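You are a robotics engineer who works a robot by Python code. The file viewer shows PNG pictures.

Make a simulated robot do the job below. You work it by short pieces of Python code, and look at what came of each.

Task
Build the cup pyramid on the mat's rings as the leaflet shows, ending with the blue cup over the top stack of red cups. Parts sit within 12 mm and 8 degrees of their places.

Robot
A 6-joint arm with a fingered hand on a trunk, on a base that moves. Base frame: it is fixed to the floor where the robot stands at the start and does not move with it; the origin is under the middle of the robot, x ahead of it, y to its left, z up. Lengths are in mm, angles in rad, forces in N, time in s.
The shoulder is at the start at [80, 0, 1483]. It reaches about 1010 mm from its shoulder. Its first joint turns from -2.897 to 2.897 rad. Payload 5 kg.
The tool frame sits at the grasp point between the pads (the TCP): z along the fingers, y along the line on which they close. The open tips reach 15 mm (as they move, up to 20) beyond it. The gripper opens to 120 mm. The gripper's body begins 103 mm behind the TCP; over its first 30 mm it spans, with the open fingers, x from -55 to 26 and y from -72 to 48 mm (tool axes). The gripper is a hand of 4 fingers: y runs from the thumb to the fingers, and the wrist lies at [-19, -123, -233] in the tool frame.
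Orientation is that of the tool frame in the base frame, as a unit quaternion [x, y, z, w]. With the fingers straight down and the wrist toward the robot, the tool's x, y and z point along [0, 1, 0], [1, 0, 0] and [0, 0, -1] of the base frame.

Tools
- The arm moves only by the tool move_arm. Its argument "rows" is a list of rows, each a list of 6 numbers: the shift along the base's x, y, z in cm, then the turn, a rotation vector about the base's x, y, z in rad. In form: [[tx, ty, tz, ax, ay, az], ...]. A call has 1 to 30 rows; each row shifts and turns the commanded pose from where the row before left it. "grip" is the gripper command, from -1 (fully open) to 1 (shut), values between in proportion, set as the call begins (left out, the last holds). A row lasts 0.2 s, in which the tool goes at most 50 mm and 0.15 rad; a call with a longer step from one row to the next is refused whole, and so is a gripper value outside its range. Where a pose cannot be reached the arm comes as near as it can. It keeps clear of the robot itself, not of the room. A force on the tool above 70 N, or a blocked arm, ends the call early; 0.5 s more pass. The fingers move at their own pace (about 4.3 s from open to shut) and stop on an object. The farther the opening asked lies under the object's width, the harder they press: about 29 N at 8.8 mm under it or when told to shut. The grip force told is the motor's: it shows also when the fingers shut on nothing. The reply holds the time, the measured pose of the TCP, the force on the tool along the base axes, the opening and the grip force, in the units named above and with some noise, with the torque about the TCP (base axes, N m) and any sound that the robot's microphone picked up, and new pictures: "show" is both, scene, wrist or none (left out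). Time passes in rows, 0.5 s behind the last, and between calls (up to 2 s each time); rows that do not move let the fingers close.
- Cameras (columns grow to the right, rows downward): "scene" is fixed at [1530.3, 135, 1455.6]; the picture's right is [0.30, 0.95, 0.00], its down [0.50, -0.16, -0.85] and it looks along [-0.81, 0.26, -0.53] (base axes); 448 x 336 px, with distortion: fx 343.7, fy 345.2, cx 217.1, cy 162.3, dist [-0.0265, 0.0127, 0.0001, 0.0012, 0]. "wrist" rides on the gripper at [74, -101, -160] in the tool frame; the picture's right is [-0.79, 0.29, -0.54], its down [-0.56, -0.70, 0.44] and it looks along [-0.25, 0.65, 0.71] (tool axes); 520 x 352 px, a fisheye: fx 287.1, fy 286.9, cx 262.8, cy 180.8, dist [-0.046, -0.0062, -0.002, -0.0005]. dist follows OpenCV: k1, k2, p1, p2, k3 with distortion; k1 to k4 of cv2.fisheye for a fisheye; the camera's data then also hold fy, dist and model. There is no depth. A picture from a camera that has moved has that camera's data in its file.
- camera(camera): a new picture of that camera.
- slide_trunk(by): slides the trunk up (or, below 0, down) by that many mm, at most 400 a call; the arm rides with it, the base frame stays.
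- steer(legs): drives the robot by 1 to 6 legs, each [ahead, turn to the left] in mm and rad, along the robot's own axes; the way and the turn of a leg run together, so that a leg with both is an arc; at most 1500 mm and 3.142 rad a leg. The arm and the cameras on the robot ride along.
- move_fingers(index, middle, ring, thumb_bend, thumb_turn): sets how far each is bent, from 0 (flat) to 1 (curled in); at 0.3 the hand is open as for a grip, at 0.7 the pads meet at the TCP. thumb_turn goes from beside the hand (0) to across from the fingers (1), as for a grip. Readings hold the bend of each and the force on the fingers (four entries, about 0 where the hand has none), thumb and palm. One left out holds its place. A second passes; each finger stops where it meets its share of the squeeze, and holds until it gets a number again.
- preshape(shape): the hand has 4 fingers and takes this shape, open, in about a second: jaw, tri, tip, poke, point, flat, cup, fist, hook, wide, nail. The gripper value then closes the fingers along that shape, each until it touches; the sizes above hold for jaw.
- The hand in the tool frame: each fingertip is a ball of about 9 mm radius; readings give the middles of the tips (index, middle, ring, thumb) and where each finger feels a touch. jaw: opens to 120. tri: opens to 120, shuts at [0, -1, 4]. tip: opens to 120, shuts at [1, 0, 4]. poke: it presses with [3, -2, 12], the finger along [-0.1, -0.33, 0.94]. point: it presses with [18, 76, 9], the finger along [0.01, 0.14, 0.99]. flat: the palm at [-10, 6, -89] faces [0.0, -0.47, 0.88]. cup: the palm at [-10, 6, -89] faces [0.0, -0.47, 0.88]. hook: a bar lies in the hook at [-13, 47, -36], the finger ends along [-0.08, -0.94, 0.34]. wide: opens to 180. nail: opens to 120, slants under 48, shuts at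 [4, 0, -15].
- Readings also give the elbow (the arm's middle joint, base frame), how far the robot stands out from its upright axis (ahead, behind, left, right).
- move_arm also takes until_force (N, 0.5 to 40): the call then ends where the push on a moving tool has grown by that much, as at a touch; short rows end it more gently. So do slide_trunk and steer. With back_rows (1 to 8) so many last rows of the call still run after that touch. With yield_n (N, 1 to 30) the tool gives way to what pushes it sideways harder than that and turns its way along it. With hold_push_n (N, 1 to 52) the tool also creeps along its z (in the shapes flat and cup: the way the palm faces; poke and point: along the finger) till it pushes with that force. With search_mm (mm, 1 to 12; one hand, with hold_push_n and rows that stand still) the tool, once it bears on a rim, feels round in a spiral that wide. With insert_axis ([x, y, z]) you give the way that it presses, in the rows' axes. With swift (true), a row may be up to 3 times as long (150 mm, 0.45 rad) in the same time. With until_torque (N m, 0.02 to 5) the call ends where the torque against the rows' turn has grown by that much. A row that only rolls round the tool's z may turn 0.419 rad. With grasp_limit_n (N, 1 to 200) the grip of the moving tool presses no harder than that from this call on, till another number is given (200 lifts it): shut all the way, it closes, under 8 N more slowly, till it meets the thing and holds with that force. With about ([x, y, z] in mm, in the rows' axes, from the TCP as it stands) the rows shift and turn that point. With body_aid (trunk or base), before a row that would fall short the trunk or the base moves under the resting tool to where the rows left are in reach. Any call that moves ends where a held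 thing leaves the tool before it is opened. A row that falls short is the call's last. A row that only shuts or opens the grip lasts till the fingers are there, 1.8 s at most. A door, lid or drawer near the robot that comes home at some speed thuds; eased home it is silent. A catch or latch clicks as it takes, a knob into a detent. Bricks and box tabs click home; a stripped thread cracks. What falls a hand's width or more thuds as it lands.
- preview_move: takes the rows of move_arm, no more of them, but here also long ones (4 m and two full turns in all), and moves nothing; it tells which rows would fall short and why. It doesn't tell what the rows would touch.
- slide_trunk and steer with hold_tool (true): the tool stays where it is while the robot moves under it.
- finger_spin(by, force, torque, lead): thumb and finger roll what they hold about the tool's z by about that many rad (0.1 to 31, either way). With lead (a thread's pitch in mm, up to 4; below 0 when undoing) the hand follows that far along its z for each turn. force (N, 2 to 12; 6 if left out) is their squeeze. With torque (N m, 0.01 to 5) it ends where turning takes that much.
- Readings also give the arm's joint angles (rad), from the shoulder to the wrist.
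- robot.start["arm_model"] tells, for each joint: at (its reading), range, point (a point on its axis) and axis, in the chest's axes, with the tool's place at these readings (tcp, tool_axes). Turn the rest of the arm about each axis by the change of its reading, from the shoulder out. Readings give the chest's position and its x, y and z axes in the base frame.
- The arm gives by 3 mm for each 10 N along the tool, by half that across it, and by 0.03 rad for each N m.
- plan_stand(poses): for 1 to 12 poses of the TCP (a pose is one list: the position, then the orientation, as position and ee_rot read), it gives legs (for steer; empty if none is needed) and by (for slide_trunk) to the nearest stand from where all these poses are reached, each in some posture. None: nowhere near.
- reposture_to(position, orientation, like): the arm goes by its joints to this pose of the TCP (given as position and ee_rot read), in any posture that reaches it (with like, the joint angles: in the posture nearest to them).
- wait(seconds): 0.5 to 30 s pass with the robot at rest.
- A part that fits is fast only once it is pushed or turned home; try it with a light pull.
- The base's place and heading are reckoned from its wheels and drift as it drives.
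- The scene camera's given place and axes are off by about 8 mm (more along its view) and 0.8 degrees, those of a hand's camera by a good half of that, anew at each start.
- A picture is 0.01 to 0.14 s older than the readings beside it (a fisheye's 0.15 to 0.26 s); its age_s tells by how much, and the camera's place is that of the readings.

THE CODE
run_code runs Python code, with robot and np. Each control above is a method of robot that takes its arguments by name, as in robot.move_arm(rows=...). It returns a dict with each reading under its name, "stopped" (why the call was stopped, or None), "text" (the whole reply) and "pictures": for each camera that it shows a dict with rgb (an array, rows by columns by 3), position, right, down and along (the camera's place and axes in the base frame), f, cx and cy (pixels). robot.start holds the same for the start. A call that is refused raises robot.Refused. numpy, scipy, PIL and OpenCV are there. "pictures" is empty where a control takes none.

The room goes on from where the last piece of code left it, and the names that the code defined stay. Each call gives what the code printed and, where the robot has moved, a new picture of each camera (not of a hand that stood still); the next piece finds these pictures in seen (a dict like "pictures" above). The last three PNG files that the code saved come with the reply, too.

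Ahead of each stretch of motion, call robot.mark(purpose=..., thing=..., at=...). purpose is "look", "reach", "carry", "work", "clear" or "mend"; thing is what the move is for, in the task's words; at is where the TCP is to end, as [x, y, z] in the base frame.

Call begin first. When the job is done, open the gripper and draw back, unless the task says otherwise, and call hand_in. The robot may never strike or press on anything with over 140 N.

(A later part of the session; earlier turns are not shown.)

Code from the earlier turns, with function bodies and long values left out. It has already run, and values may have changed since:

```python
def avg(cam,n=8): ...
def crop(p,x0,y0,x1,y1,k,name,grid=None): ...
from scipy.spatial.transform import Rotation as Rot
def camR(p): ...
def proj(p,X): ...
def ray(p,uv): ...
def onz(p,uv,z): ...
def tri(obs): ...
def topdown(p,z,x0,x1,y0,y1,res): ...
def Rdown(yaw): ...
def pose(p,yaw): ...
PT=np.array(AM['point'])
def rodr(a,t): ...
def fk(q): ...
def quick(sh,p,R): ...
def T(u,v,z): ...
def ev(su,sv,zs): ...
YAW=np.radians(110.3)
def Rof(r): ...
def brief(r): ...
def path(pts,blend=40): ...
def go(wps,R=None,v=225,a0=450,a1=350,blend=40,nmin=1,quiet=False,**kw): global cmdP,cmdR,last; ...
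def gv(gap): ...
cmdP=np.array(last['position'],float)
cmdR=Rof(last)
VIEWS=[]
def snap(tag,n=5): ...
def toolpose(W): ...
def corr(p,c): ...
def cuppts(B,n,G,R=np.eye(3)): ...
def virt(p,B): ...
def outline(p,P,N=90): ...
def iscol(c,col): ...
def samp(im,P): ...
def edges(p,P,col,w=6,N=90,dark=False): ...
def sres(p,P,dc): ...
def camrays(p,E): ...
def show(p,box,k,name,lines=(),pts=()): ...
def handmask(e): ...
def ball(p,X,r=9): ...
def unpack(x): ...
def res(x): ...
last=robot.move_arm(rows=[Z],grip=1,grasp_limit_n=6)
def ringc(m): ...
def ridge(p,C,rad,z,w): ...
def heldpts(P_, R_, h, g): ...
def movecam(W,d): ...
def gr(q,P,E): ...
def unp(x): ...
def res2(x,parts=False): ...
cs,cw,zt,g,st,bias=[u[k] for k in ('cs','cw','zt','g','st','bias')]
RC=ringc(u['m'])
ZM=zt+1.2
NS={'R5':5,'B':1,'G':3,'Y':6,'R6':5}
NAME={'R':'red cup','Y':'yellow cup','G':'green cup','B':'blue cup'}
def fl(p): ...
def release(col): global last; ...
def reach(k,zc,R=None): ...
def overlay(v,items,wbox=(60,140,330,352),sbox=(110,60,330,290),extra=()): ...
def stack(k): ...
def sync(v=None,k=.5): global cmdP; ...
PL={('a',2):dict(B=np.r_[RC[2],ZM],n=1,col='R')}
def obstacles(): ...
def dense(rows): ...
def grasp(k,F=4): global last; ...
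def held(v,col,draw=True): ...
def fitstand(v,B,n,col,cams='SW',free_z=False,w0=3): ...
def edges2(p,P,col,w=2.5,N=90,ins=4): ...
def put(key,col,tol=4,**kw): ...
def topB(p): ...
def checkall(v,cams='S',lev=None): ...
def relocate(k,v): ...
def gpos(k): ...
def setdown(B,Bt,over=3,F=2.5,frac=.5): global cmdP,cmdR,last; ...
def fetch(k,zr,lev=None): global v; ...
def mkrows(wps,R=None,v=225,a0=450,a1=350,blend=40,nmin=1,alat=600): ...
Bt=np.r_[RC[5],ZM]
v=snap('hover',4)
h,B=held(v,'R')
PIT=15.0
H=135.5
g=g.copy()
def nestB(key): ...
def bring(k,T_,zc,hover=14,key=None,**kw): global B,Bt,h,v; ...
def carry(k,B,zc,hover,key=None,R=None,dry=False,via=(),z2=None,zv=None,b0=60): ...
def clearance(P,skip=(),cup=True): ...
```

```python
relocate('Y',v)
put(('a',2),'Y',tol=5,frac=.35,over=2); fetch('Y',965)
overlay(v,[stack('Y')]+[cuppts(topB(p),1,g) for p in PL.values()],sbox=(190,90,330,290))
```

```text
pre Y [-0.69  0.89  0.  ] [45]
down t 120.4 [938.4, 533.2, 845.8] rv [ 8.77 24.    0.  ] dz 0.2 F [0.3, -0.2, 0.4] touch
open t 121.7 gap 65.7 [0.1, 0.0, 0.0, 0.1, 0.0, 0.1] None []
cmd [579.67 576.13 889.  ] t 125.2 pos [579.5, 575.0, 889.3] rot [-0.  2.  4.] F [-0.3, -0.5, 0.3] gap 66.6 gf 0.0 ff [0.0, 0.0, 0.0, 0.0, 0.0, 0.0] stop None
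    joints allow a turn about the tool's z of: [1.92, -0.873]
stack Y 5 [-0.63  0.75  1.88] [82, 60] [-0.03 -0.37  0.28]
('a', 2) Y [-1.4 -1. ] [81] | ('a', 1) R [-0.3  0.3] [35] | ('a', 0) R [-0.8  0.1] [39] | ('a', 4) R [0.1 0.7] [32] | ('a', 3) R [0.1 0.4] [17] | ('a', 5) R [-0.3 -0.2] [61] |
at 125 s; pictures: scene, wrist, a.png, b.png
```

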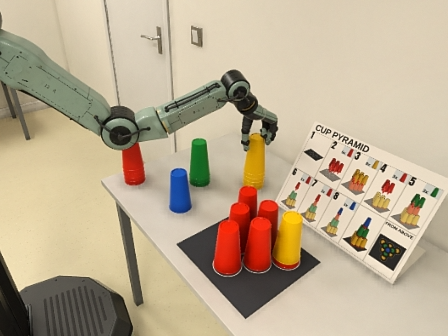

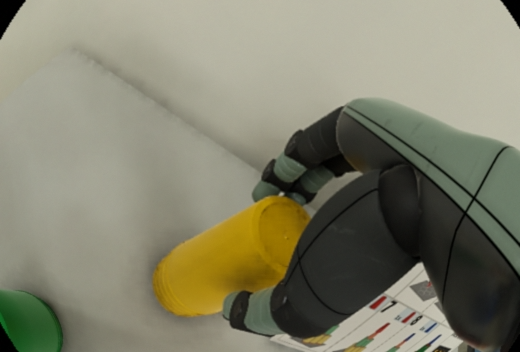

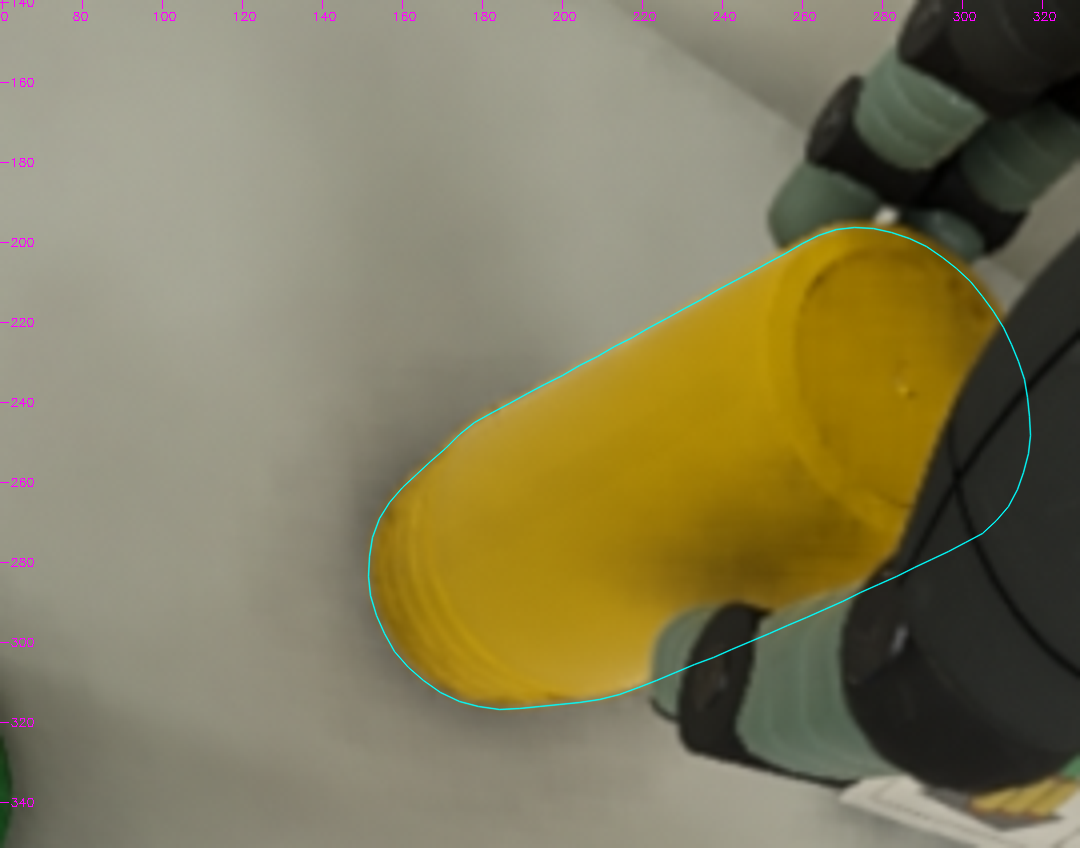

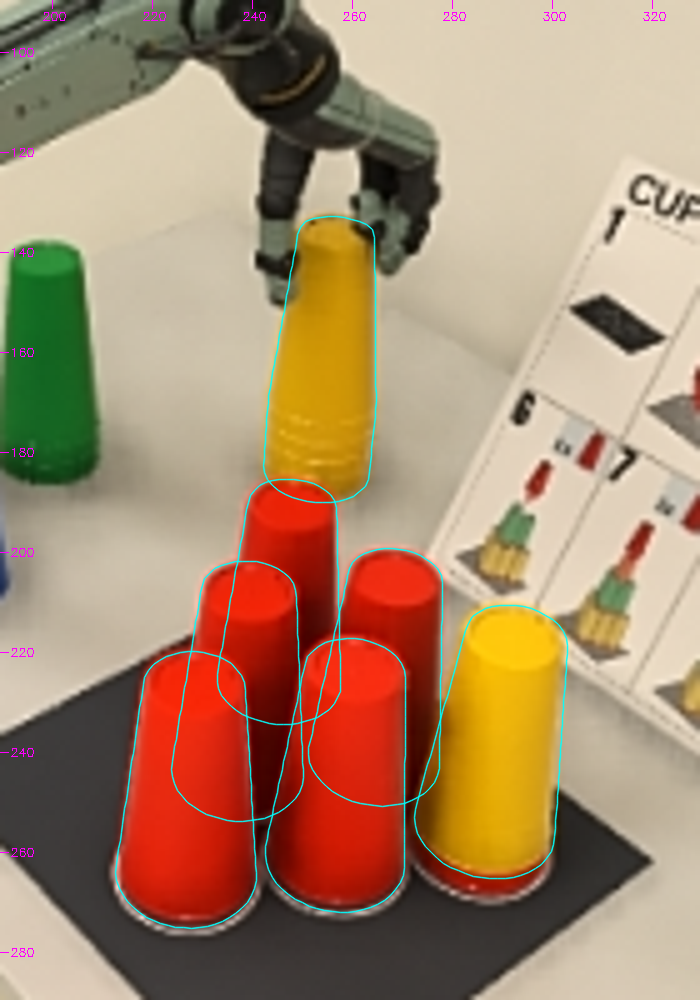

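```python
DEP=23
def nest(key,col,gapz=1.0):
    global cmdP,cmdR,last
    P_,R_=toolpose(v['W']); ax=R_@Rot.from_rotvec([h[3]/1000,h[4]/1000,0]).as_matrix()[:,2]
    rv=np.cross(ax,[0,0,-1.])*.8
    if np.linalg.norm(rv)<.008: rv*=0
    dR=Rot.from_rotvec(rv).as_matrix(); d=Bt+[0,0,gapz]-(P_+dR@(B-P_)); tgt=cmdP+d
    assert np.linalg.norm(d[:2])<8 and np.linalg.norm(rv)<.06 and 104<h[2]<128
    rows=mkrows([np.r_[tgt[:2],cmdP[2]+d[2]*.3],tgt],v=70,a0=200,a1=90,blend=8)
    pr=np.minimum(np.cumsum(rows[:,2])*10/(d[2]*.3),1); rows[:,3:]=np.outer(np.diff(np.r_[0,pr]),rv)
    last=robot.move_arm(rows=rows.tolist()); cmdP=tgt; cmdR=dR@cmdR
    print('nest t',last['time'],np.array(last['position'])-tgt,'F',last['contact_force'],last['finger forces'],last['stopped']); assert not last['stopped'] and last['contact_force'][2]<4
    release(col); PL[key]['n']+=1; PL[key]['col']=col
bring('Y',nestB(('a',5)),1050,hover=62,key=('a',5),z2=1024,zv=980)
```

```text
20 {'Y': 7.0, ('a', 4): 13.3, ('a', 3): 11.7, ('a', 5): 9.7} every row is in reach
grip t 126.7 gap 49.6 [1.6, 1.7, 0.0, 0.0, 3.5, 0.0] [[10.9, 32.4, 4.8], [-10.6, 34.0, 5.6], [-32.4, -7.7, -71.5], [0.2, -37.1, 3.7]] None
hover t 131.0 [913.9, 370.7, 913.9] gap 50.3 [1.9, 1.5, 0.0, 0.1, 3.5, 0.0]
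held [  0.82  -1.79 107.33  10.16  24.92] B [910.46 366.46 806.13] 74 77 med 0.3
off [-3.45 -1.21 70.43] elbow [779.7, 32.3, 985.6] [0.897, 0.511, 0.0, 1.663, 0.567, -1.784, -0.822]
at 131 s; pictures: scene, wrist, a.png
```

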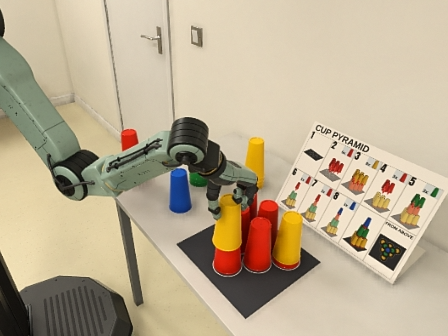

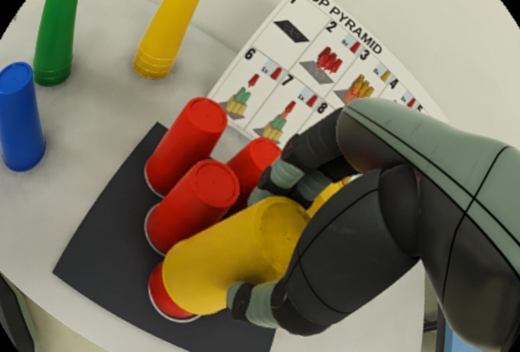

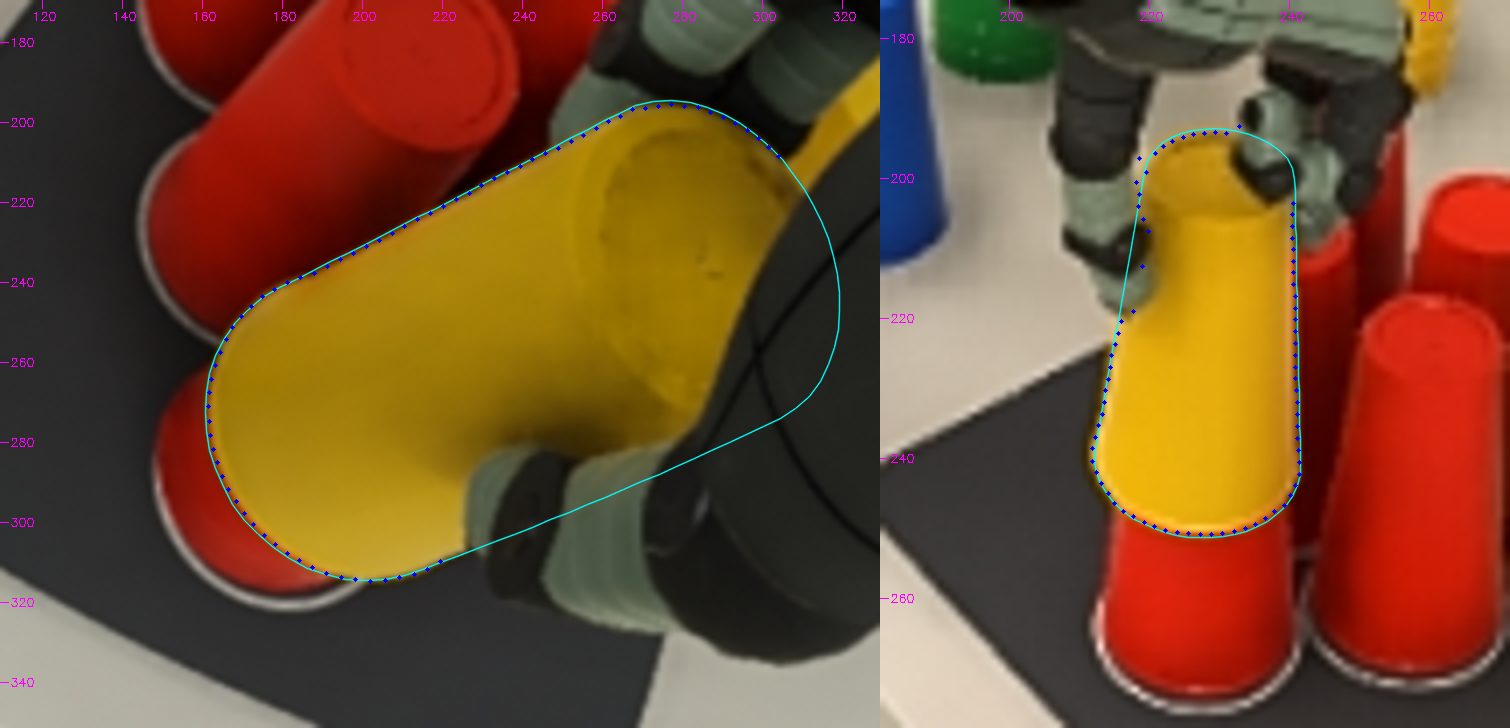

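```python
relocate('Y',v); nest(('a',5),'Y'); fetch('Y',955)
bring('Y',nestB(('a',4)),1040,hover=60,key=('a',4),z2=1035,zv=988)
```

```text
pre Y [-0.87 -0.29  0.  ] [66]
nest t 132.9 [-0.88  0.43 -0.13] F [-0.2, 0.4, 1.8] [2.3, 1.4, 0.0, 0.0, 3.9, 0.0] None
open t 134.2 gap 65.5 [0.1, 0.1, 0.0, 0.1, 0.0, 0.1] None []
cmd [578.62 576.45 876.  ] t 137.7 pos [578.5, 577.4, 876.0] rot [-3.  4.  2.] F [-0.2, 0.6, 0.9] gap 65.8 gf 0.0 ff [0.0, 0.0, 0.1, 0.0, 0.0, 0.0] stop None
    joints allow a turn about the tool's z of: [1.745, -0.873]
stack Y 4 [-0.21 -0.59 -4.59] [82, 59] [-0.26  0.    0.12]
('a', 2) Y [-1.4 -1. ] [80] | ('a', 1) R [-0.3  0.3] [35] | ('a', 0) R [-0.8  0.1] [40] | ('a', 4) R [-0.   0.6] [34] | ('a', 3) R [0.7 0.4] [13] | ('a', 5) Y [-0.2 -0.1] [90] | 
19 {'Y': 9.8, ('a', 2): 12.2, ('a', 1): 12.2, ('a', 4): 10.1, ('a', 3): 11.6, ('a', 5): 12.3} every row is in reach
grip t 139.2 gap 49.7 [1.7, 1.9, 0.0, 0.1, 3.9, 0.1] [[11.5, 33.0, 4.8], [-11.4, 34.3, 4.2], [-33.4, -8.5, -71.1], [-0.1, -35.6, 4.5]] None
hover t 143.5 [924.6, 452.8, 912.8] gap 49.8 [1.7, 2.0, 0.1, 0.0, 3.6, 0.0]
held [ -1.62  -0.2  112.14  25.45  -3.77] B [925.77 449.48 800.28] 53 75 med 0.38
off [-0.35 -0.5  64.58] elbow [798.6, 80.4, 1032.3] [0.826, 0.677, 0.0, 1.354, 0.527, -1.627, -0.841]
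at 144 s; pictures: scene, wrist, a.png
```

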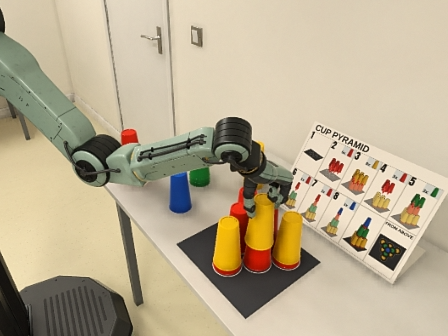

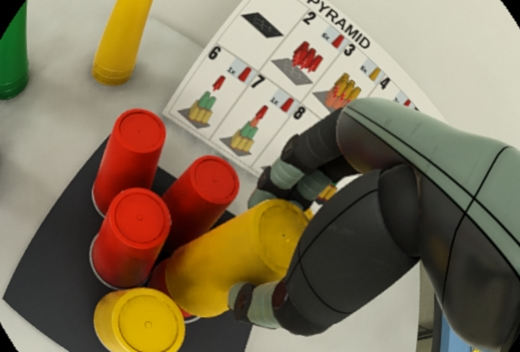

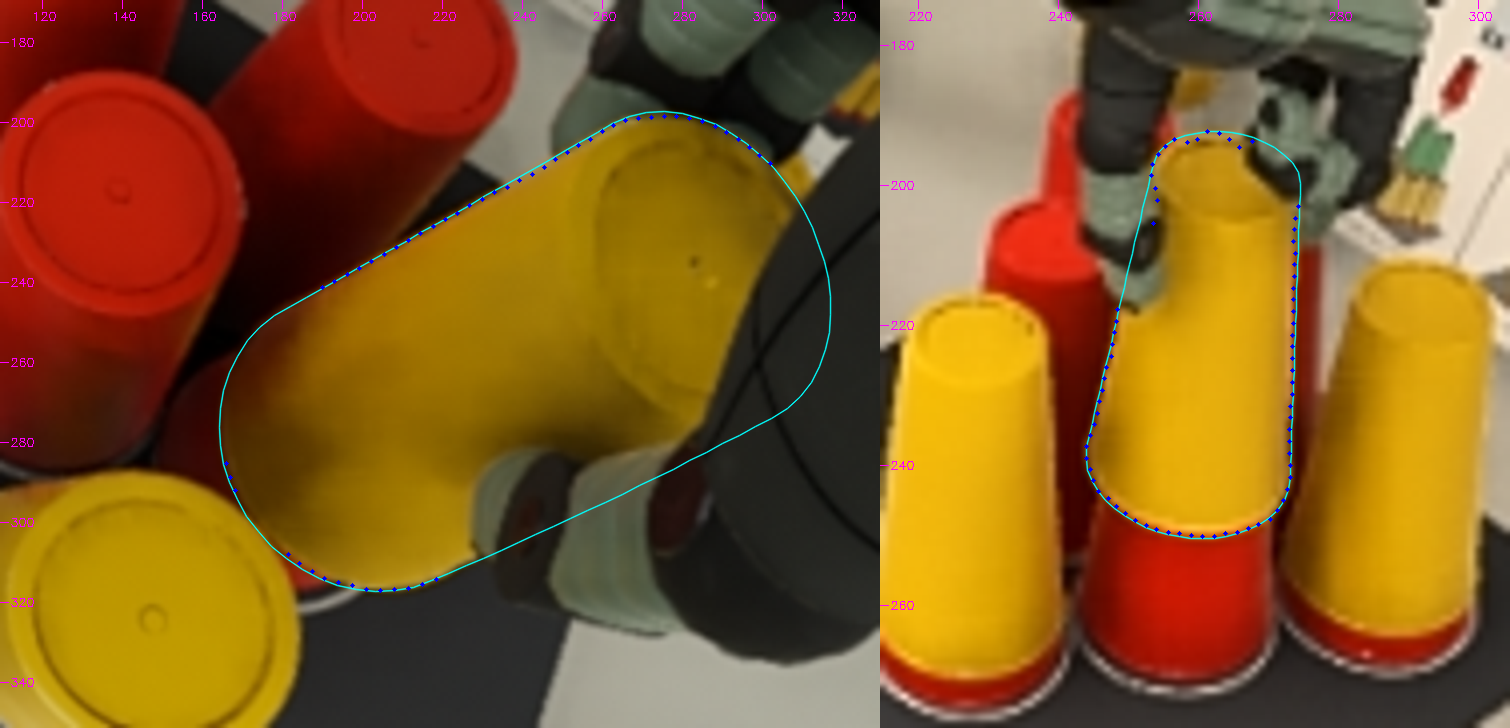

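```python
def fetch(k,zr,lev=None,R=None):
    global v
    reach(k,zr,Rdown(YAW) if R is None else R); look(k,lev)
def look(k,lev=None):
    global v
    v=snap('around',4); sync(v)
    x,n=fitstand(v,np.r_[st[k],zt],NS[k],k[0],free_z=True); print('stack',k,NS[k],x,n,cmdP-gpos(k)); assert np.abs(x[:2]).max()<5 and abs(x[2])<8
    st[k]=st[k]+.7*x[:2]
    checkall(v,lev=lev)
nest(('a',4),'Y',1.5); fetch('Y',945)
bring('Y',nestB(('a',3)),1035,hover=60,key=('a',3),z2=1035,zv=988)
```

```text
nest t 145.4 [-0.2   0.1   0.09] F [-0.2, 0.1, 0.4] [2.1, 2.0, 0.1, 0.1, 3.6, 0.1] None
open t 147.1 gap 66.0 [0.0, 0.2, 0.1, 0.0, 0.0, 0.0] None []
cmd [578.47 576.04 861.  ] t 150.4 pos [576.9, 577.2, 859.8] rot [ 0. -2. -3.] F [1.0, -0.5, 0.1] gap 66.3 gf 0.0 ff [0.0, 0.0, 0.0, 0.0, 0.1, 0.1] stop None
    joints allow a turn about the tool's z of: [1.745, -0.873]
stack Y 3 [-0.19  1.51 -2.89] [82, 59] [-0.51  0.45 -0.36]
('a', 2) Y [-0.6  1.2] [84] | ('a', 1) R [-0.3  0.4] [36] | ('a', 0) R [-0.8  0.1] [40] | ('a', 4) Y [-2.4  1.3] [85] | ('a', 3) R [0.2 1.2] [18] | ('a', 5) Y [-0.3 -0. ] [89] | 
18 {'Y': 9.5, ('a', 1): 12.1, ('a', 0): 13.2, ('a', 4): 10.2, ('a', 3): 10.1, ('a', 5): 10.7} every row is in reach
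grip t 151.9 gap 49.9 [1.8, 2.0, 0.0, 0.0, 3.7, 0.1] [[10.7, 32.4, 5.0], [-10.8, 34.1, 4.7], [-32.8, -7.3, -70.2], [-0.5, -37.1, 3.4]] None
hover t 155.9 [850.4, 420.5, 911.0] gap 48.6 [1.9, 2.2, 0.0, 0.0, 4.1, 0.0]
held [ -1.03  -2.58 110.42  -0.36   9.79] B [850.84 419.19 801.05] 77 51 med 0.36
off [ 0.11 -0.09 65.35] elbow [751.8, 53.4, 985.0] [0.747, 0.515, 0.0, 1.648, 0.497, -1.705, -0.717]
at 156 s; pictures: scene, wrist, a.png
```

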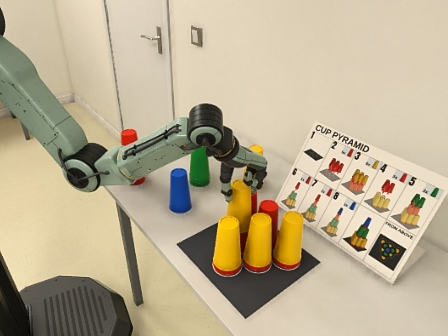

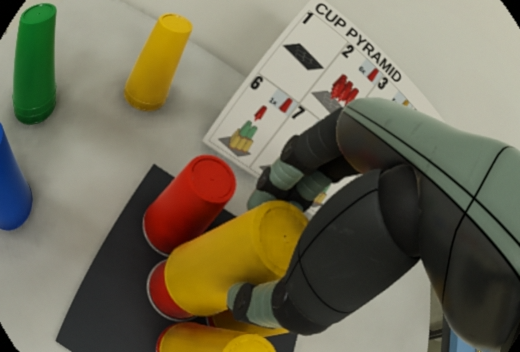

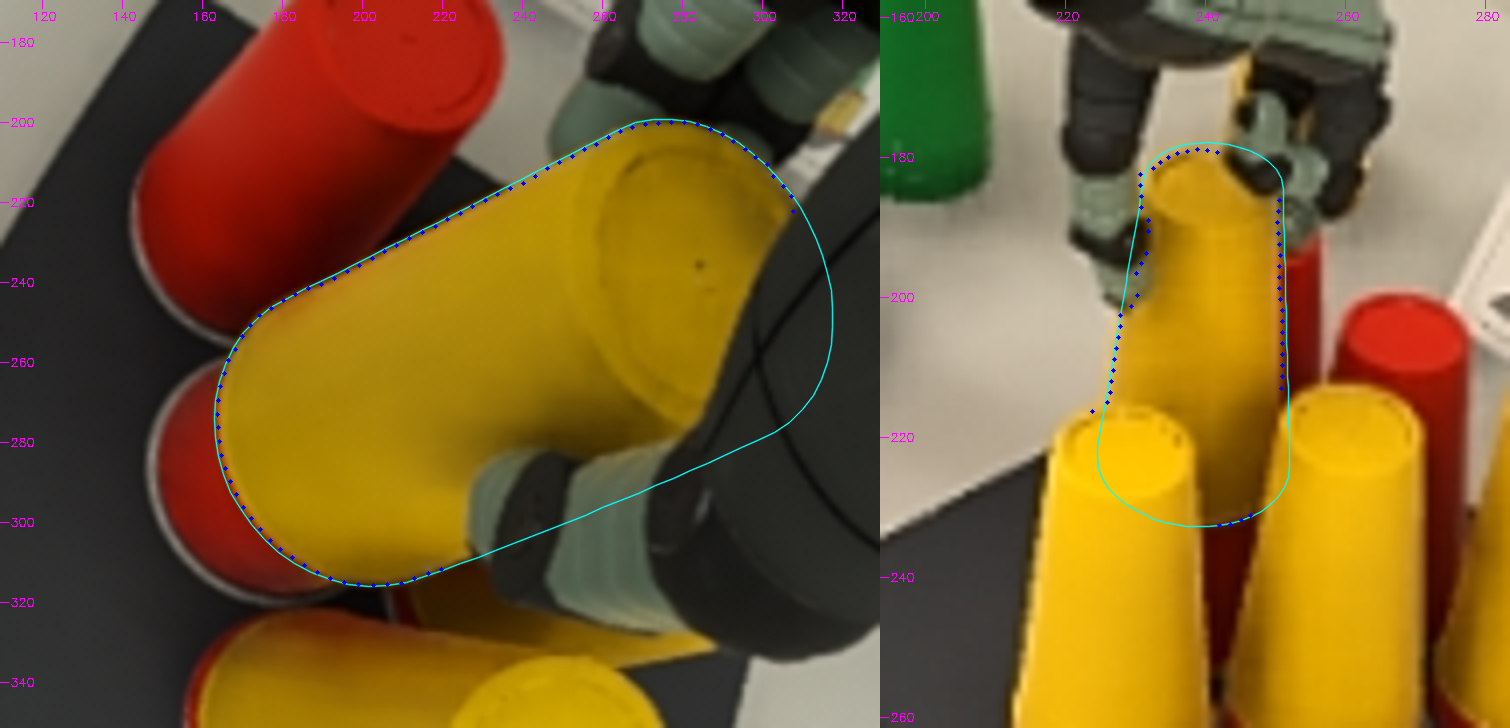

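```python
nest(('a',3),'Y',1.5); fetch('Y',940)
bring('Y',nestB(('a',1)),1030,hover=60,key=('a',1),z2=1035,zv=988)
```

```text
nest t 157.7 [1.45 0.05 0.49] F [0.1, 0.3, 1.1] [2.0, 2.3, 0.0, 0.0, 4.3, 0.0] None
open t 159.1 gap 65.4 [0.1, 0.1, 0.1, 0.1, 0.0, 0.1] None []
cmd [578.34 577.1  846.  ] t 162.2 pos [577.3, 576.5, 847.1] rot [ 0. -2. -5.] F [1.1, -0.4, 0.0] gap 65.4 gf 0.1 ff [0.1, 0.0, 0.0, 0.0, 0.1, 0.0] stop None
    joints allow a turn about the tool's z of: [1.745, -0.873]
stack Y 2 [ 0.43 -2.14 -4.54] [80, 55] [-0.58 -0.36  0.33]
('a', 2) Y [-0.6  1.2] [84] | ('a', 1) R [-0.4  0.4] [37] | ('a', 0) R [-0.8  0.1] [34] | ('a', 4) Y [-2.2  1.6] [82] | ('a', 3) Y [-1.5  1.3] [32] | ('a', 5) Y [-0.  -0.7] [67] | 
18 {'Y': 9.8, ('a', 2): 13.0, ('a', 1): 10.2, ('a', 0): 13.4, ('a', 4): 11.4, ('a', 3): 11.3} every row is in reach
grip t 163.7 gap 48.4 [1.7, 2.3, 0.0, 0.0, 4.2, 0.0] [[10.6, 30.0, 5.1], [-10.8, 33.0, 5.0], [-32.8, -7.5, -71.3], [-0.7, -36.7, 3.5]] None
hover t 167.8 [862.2, 502.9, 910.2] gap 47.2 [1.8, 2.1, 0.0, 0.0, 4.0, 0.0]
held [ -1.43  -1.39 113.72  13.85  26.01] B [859.15 498.68 797.9 ] 58 56 med 0.25
off [-2.29 -2.12 62.2 ] elbow [765.9, 109.5, 1033.6] [0.689, 0.693, 0.0, 1.318, 0.466, -1.548, -0.744]
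at 168 s; pictures: scene, wrist, a.png
```

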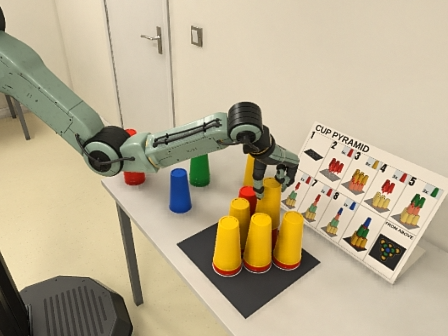

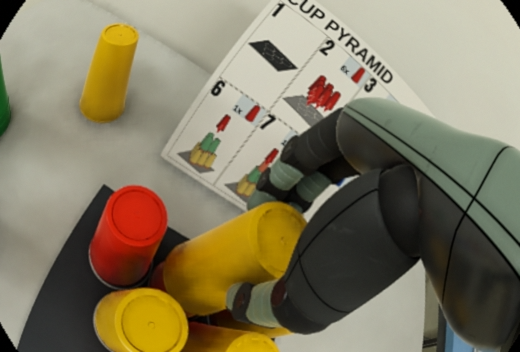

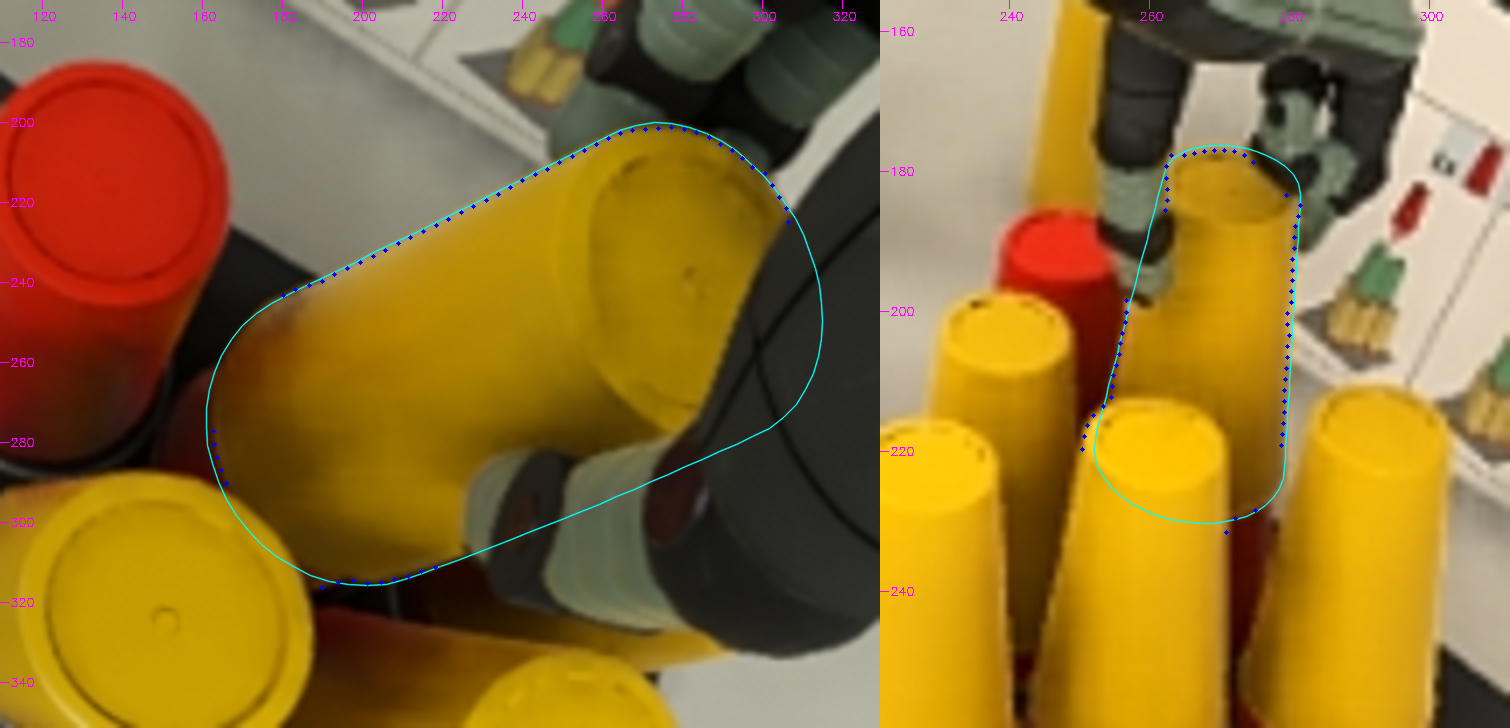

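```python
print(fitstand(v,np.r_[st['Y'],zt],1,'Y','W'))
nest(('a',1),'Y',1.5); fetch('Y',935)
bring('Y',nestB(('a',0)),1025,hover=60,key=('a',0),z2=1035,zv=988)
```

```text
(array([-0.67,  0.24, -0.  ]), [90])
nest t 169.7 [-0.04 -1.36  1.07] F [0.4, -0.4, 0.4] [1.9, 2.3, 0.0, 0.0, 4.0, 0.0] None
open t 171.2 gap 66.7 [0.0, 0.1, 0.0, 0.0, 0.0, 0.0] None []
cmd [578.64 575.6  831.  ] t 174.5 pos [579.0, 576.0, 829.4] rot [ 4. -1.  4.] F [-0.9, 0.8, -0.1] gap 66.7 gf 0.1 ff [0.0, 0.0, 0.0, 0.0, 0.1, 0.0] stop None
    joints allow a turn about the tool's z of: [1.745, -0.873]
stack Y 1 [-1.24  1.43 -1.72] [79, 59] [-0.27  0.03 -0.49]
('a', 2) Y [-0.5  1.3] [74] | ('a', 1) Y [0.1 0.9] [44] | ('a', 0) R [-0.7  0. ] [35] | ('a', 4) Y [-2.1  0.5] [51] | ('a', 3) Y [-1.5  1.3] [32] | ('a', 5) Y [-0.  -0.7] [67] | 
16 {('a', 1): 12.0, ('a', 0): 10.2, ('a', 3): 12.4} every row is in reach
grip t 176.0 gap 48.7 [1.8, 1.7, 0.0, 0.1, 3.9, 0.1] [[11.0, 31.8, 5.5], [-11.0, 33.2, 4.5], [-33.0, -8.2, -71.6], [0.1, -36.8, 4.3]] None
hover t 179.7 [784.2, 474.6, 913.1] gap 48.6 [2.0, 1.7, 0.0, 0.1, 3.9, 0.1]
held [ -1.02  -0.75 113.08   7.48 -11.76] B [784.51 472.03 799.51] 77 46 med 0.25
off [ 0.16  2.43 63.81] elbow [726.4, 81.6, 998.5] [0.595, 0.555, 0.0, 1.581, 0.428, -1.628, -0.618]
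at 180 s; pictures: scene, wrist, a.png
```

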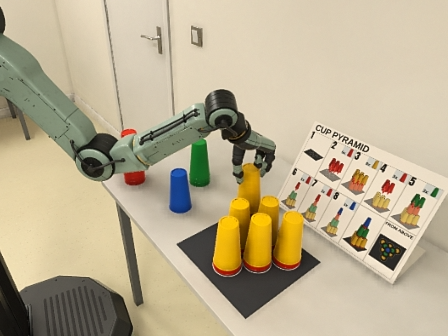

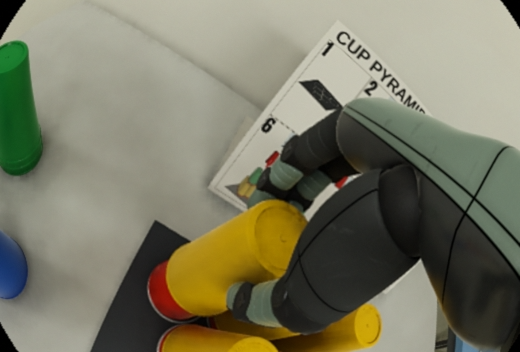

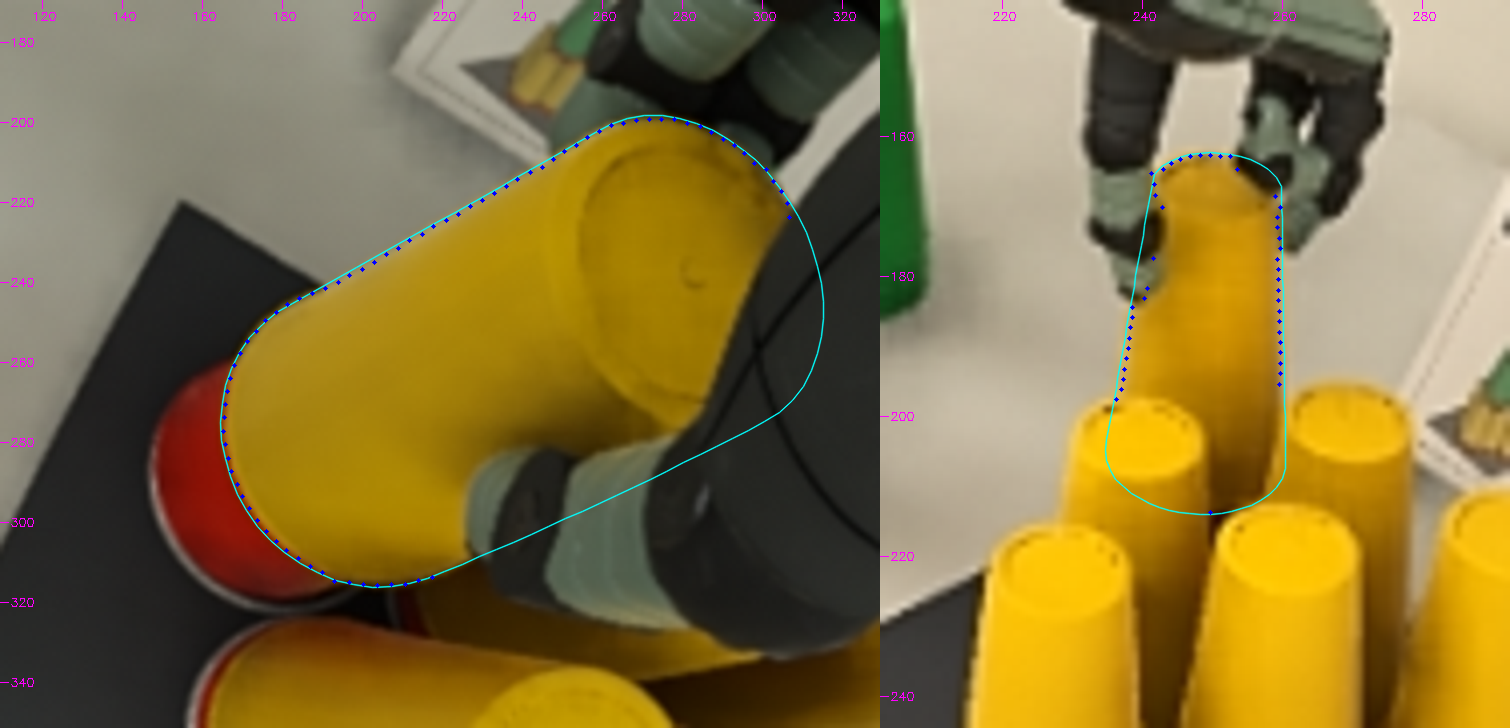

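```python
print('G',fitstand(v,np.r_[st['G'],zt],3,'G','W'),'B',fitstand(VIEWS[-9],np.r_[st['B'],zt],1,'B','W'))
nest(('a',0),'Y',1.5)
L2=[(RC[3]+RC[4]+RC[5])/3,(RC[1]+RC[2]+RC[4])/3,(RC[0]+RC[1]+RC[3])/3]; L3=RC.mean(0)
Z2=ZM+H+PIT; Z3=Z2+H+PIT
sh=np.array(last['chest position'])+80*np.array(last['chest axes'][0]); print(sh,last['trunk travel left (down, up)'],L2,L3,Z2,Z3)
for zs in (1500,1555):
  for nm,p,zz in [('R5',st['R5'],(830,890,1060,1150)),('G',st['G'],(830,1030,1150)),('B',st['B'],(830,1000,1150)),('L2f',L2[0],(980,1190)),('L2r',L2[1],(980,1190)),('top',L3,(1130,1290,1320,1340))]:
    for z in zz:
        o=''
        for yw in (110,80,50):
            q=quick(np.r_[sh[:2],zs],np.r_[p,z],Rdown(np.radians(yw))); o+=f" | {yw}: d{q['d']:.0f} j5 {q['j5']:.2f} up {q['up']:.2f}"
        print(zs,nm,z,o)
```

```text
G (array([-1.8 , -0.05,  0.  ]), [54]) B (array([ 4.03, -0.11, -0.  ]), [60])
nest t 181.6 [ 0.78 -0.55 -0.18] F [-0.4, -0.6, -0.3] [2.0, 1.3, 0.1, 0.1, 3.6, 0.0] None
open t 183.2 gap 65.7 [0.0, 0.0, 0.1, 0.0, 0.0, 0.1] None []
[ 629.37 -146.44 1320.99] [-601.0, 239.0] [array([897.19, 412.58]), array([908.8 , 494.09]), array([832.41, 463.39])] [879.47 456.69] 871.2024558363665 1021.7024558363665
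Traceback (most recent call last):
  File "code39", line 11, in <module>
    q=quick(np.r_[sh[:2],zs],np.r_[p,z],Rdown(np.radians(yw))); o+=f" | {yw}: d{q['d']:.0f} j5 {q['j5']:.2f} up {q['up']:.2f}"
  File "code6", line 14, in quick
    if d>L1+L2: return dict(d=d,j5=9,up=0,az=az,elb=np.zeros(3))
       ^^^^^^^
ValueError: The truth value of an array with more than one element is ambiguous. Use a.any() or a.all()
at 183 s; pictures: scene, wrist
```

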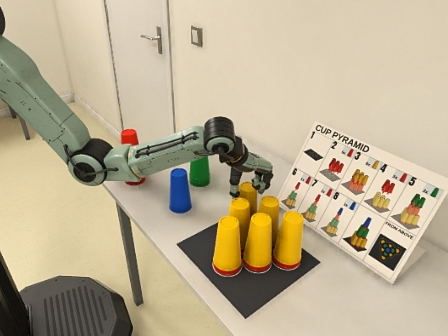

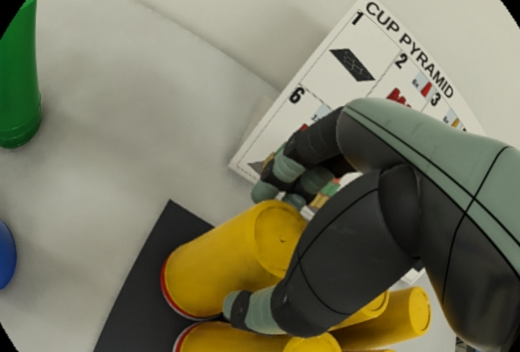

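```python
C2=L2; C3=L3; L2=np.linalg.norm(PT[5]-PT[3])
for zs in (1557,):
  for nm,p,zz in [('R5',st['R5'],(830,890,1060,1100,1150)),('G',st['G'],(830,1030,1150)),('B',st['B'],(830,1000,1100,1150)),('mid',(750,370),(1150,1200,1250)),('L2f',C2[0],(980,1190)),('L2r',C2[1],(980,1190)),('top',C3,(1130,1290,1310,1330))]:
    for z in zz:
        o=''
        for yw in (110,90,70,50):
            q=quick(np.r_[sh[:2],zs],np.r_[p,z],Rdown(np.radians(yw))); o+=f" | {yw}: d{q['d']:.0f} j5 {q['j5']:.2f} up {q['up']:.2f}"
        print(zs,nm,z,o)
print(quick(sh,np.r_[RC[5],1032],Rdown(YAW)))
```

```text
1557 R5 830  | 110: d548 j5 0.78 up -0.23 | 90: d554 j5 0.97 up -0.19 | 70: d569 j5 1.24 up -0.12 | 50: d591 j5 1.48 up -0.02
1557 R5 890  | 110: d494 j5 0.95 up -0.26 | 90: d501 j5 1.12 up -0.22 | 70: d518 j5 1.38 up -0.14 | 50: d541 j5 1.62 up -0.04
1557 R5 1060  | 110: d355 j5 1.47 up -0.19 | 90: d364 j5 1.60 up -0.15 | 70: d387 j5 1.81 up -0.07 | 50: d418 j5 2.02 up 0.03
1557 R5 1100  | 110: d326 j5 1.61 up -0.13 | 90: d336 j5 1.73 up -0.09 | 70: d361 j5 1.92 up -0.01 | 50: d393 j5 2.11 up 0.08
1557 R5 1150  | 110: d294 j5 1.80 up -0.03 | 90: d305 j5 1.90 up 0.01 | 70: d332 j5 2.06 up 0.08 | 50: d367 j5 2.23 up 0.17
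1557 G 830  | 110: d656 j5 0.77 up 0.26 | 90: d652 j5 0.78 up 0.24 | 70: d660 j5 0.92 up 0.27 | 50: d680 j5 1.12 up 0.36
1557 G 1030  | 110: d522 j5 1.35 up 0.26 | 90: d517 j5 1.36 up 0.24 | 70: d527 j5 1.46 up 0.27 | 50: d552 j5 1.62 up 0.34
1557 G 1150  | 110: d465 j5 1.69 up 0.39 | 90: d459 j5 1.70 up 0.38 | 70: d471 j5 1.77 up 0.41 | 50: d498 j5 1.89 up 0.46
1557 B 830  | 110: d598 j5 0.90 up 0.02 | 90: d588 j5 0.79 up -0.03 | 70: d588 j5 0.85 up -0.03 | 50: d599 j5 1.06 up 0.02
1557 B 1000  | 110: d468 j5 1.37 up 0.02 | 90: d454 j5 1.29 up -0.03 | 70: d454 j5 1.34 up -0.03 | 50: d469 j5 1.49 up 0.02
1557 B 1100  | 110: d405 j5 1.67 up 0.12 | 90: d389 j5 1.61 up 0.07 | 70: d389 j5 1.64 up 0.07 | 50: d406 j5 1.77 up 0.12
1557 B 1150  | 110: d380 j5 1.82 up 0.20 | 90: d363 j5 1.78 up 0.16 | 70: d363 j5 1.81 up 0.16 | 50: d381 j5 1.91 up 0.20
1557 mid 1150  | 110: d479 j5 1.79 up 0.42 | 90: d453 j5 1.72 up 0.37 | 70: d442 j5 1.71 up 0.34 | 50: d449 j5 1.76 up 0.36
1557 mid 1200  | 110: d463 j5 1.91 up 0.50 | 90: d436 j5 1.86 up 0.45 | 70: d425 j5 1.85 up 0.43 | 50: d432 j5 1.90 up 0.44
1557 mid 1250  | 110: d452 j5 2.02 up 0.59 | 90: d424 j5 1.99 up 0.55 | 70: d413 j5 1.99 up 0.53 | 50: d420 j5 2.03 up 0.54
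1557 L2f 980  | 110: d655 j5 1.33 up 0.55 | 90: d625 j5 1.21 up 0.46 | 70: d607 j5 1.14 up 0.40 | 50: d604 j5 1.16 up 0.39
1557 L2f 1190  | 110: d573 j5 1.80 up 0.70 | 90: d539 j5 1.72 up 0.63 | 70: d518 j5 1.69 up 0.59 | 50: d514 j5 1.71 up 0.58
1557 L2r 980  | 110: d719 j5 1.14 up 0.80 | 90: d690 j5 1.06 up 0.68 | 70: d673 j5 1.01 up 0.62 | 50: d671 j5 1.05 up 0.61
1557 L2r 1190  | 110: d645 j5 1.63 up 0.87 | 90: d613 j5 1.57 up 0.79 | 70: d593 j5 1.55 up 0.75 | 50: d591 j5 1.57 up 0.74
1557 top 1130  | 110: d615 j5 1.60 up 0.70 | 90: d584 j5 1.52 up 0.62 | 70: d566 j5 1.49 up 0.58 | 50: d565 j5 1.52 up 0.57
1557 top 1290  | 110: d585 j5 1.90 up 0.90 | 90: d552 j5 1.86 up 0.84 | 70: d533 j5 1.85 up 0.81 | 50: d531 j5 1.87 up 0.81
1557 top 1310  | 110: d584 j5 1.93 up 0.94 | 90: d551 j5 1.90 up 0.88 | 70: d532 j5 1.89 up 0.85 | 50: d530 j5 1.91 up 0.84
1557 top 1330  | 110: d584 j5 1.96 up 0.97 | 90: d551 j5 1.93 up 0.91 | 70: d532 j5 1.93 up 0.88 | 50: d530 j5 1.95 up 0.88
{'d': np.float64(536.8992113314371), 'j5': np.float64(2.0087895031736083), 'up': np.float64(0.7754369384167609), 'az': np.float64(0.8649388854872023), 'elb': array([ 815.05,   71.4 , 1028.99])}
at 183 s; pictures: none, as the robot has not moved
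```

```python
robot.mark(purpose="clear",thing="yellow cup",at=fl(cmdP+[0,0,235]))
last=robot.slide_trunk(by=235); cmdP=cmdP+[0,0,235]; print(cmdP); brief(last); print(last['trunk travel left (down, up)'],last['chest position'])
v=snap('up',5); sync(v,1); checkall(v); checkall(v,'W')
for k in ('R5','G','B'): print(k,fitstand(v,np.r_[st[k],zt],NS[k],k[0],'W'),fitstand(v,np.r_[st[k],zt],NS[k],k[0],'S'))
gp=gpos('R5')
for yw in (110.3,90,70):
    rows=mkrows([np.r_[gp[:2],1010],gp,gp-[0,0,60]],Rdown(np.radians(yw)),blend=[(150,70),5]); print(yw,robot.preview_move(rows=rows.tolist())['text'].split('\n')[0])
overlay(v,[stack('G'),stack('B')]+[cuppts(topB(p),1,g) for p in PL.values()],wbox=(0,140,300,352))
```

```text
[ 783.92  470.05 1084.98]
t 186.6 pos [785.1, 470.1, 1084.3] rot [-1.  1.  2.] F [-0.3, -0.7, -0.1] gap 65.8 gf 0.0 ff [0.0, 0.1, 0.0, 0.0, 0.1, 0.0] stop None
[-836.0, 4.0] [645.2, -224.3, 1556.7]
('a', 2) Y [-0.5  1.3] [74] | ('a', 1) Y [0.5 0.8] [40] | ('a', 0) Y [-0.1 -1.8] [36] | ('a', 4) Y [-1.9  0.5] [48] | ('a', 3) Y [-2.6  1.2] [19] | ('a', 5) Y [-0.1 -0.8] [65] | 
('a', 2) Y [0. 0.] [0] | ('a', 1) Y [5.3 8.6] [22] | ('a', 0) Y [-0.2 -0.6] [85] | ('a', 4) Y [-1.8  2.7] [2] | ('a', 3) Y [-1.1  2. ] [44] | ('a', 5) Y [0. 0.] [0] | 
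R5 (array([0., 0., 0.]), [0]) (array([-0.73,  0.39,  0.  ]), [90])
G (array([-1.7 ,  1.06,  0.  ]), [90]) (array([-0.79,  0.48,  0.  ]), [90])
B (array([-0.54,  1.44,  0.  ]), [72]) (array([-0.01, -0.22, -0.  ]), [90])
110.3 would fall short: row 11, 12, 13, 14, 15, 16, 17 (row 11: the arm would meet the robot's body; short by 12.0 mm and 0.0 rad; the last pose is in reach with the trunk moved by -250.0 mm; with body_aid the robot looks for a place from which the rows are in reach)
90 would fall short: row 11, 12, 13, 14, 15, 16, 17 (row 11: the arm would meet the robot's body; short by 10.0 mm and 0.0 rad; another posture of the arm reaches the last pose; with body_aid the robot looks for a place from which the rows are in reach)
70 every row is in reach
at 187 s; pictures: scene, wrist, a.png, b.png
```

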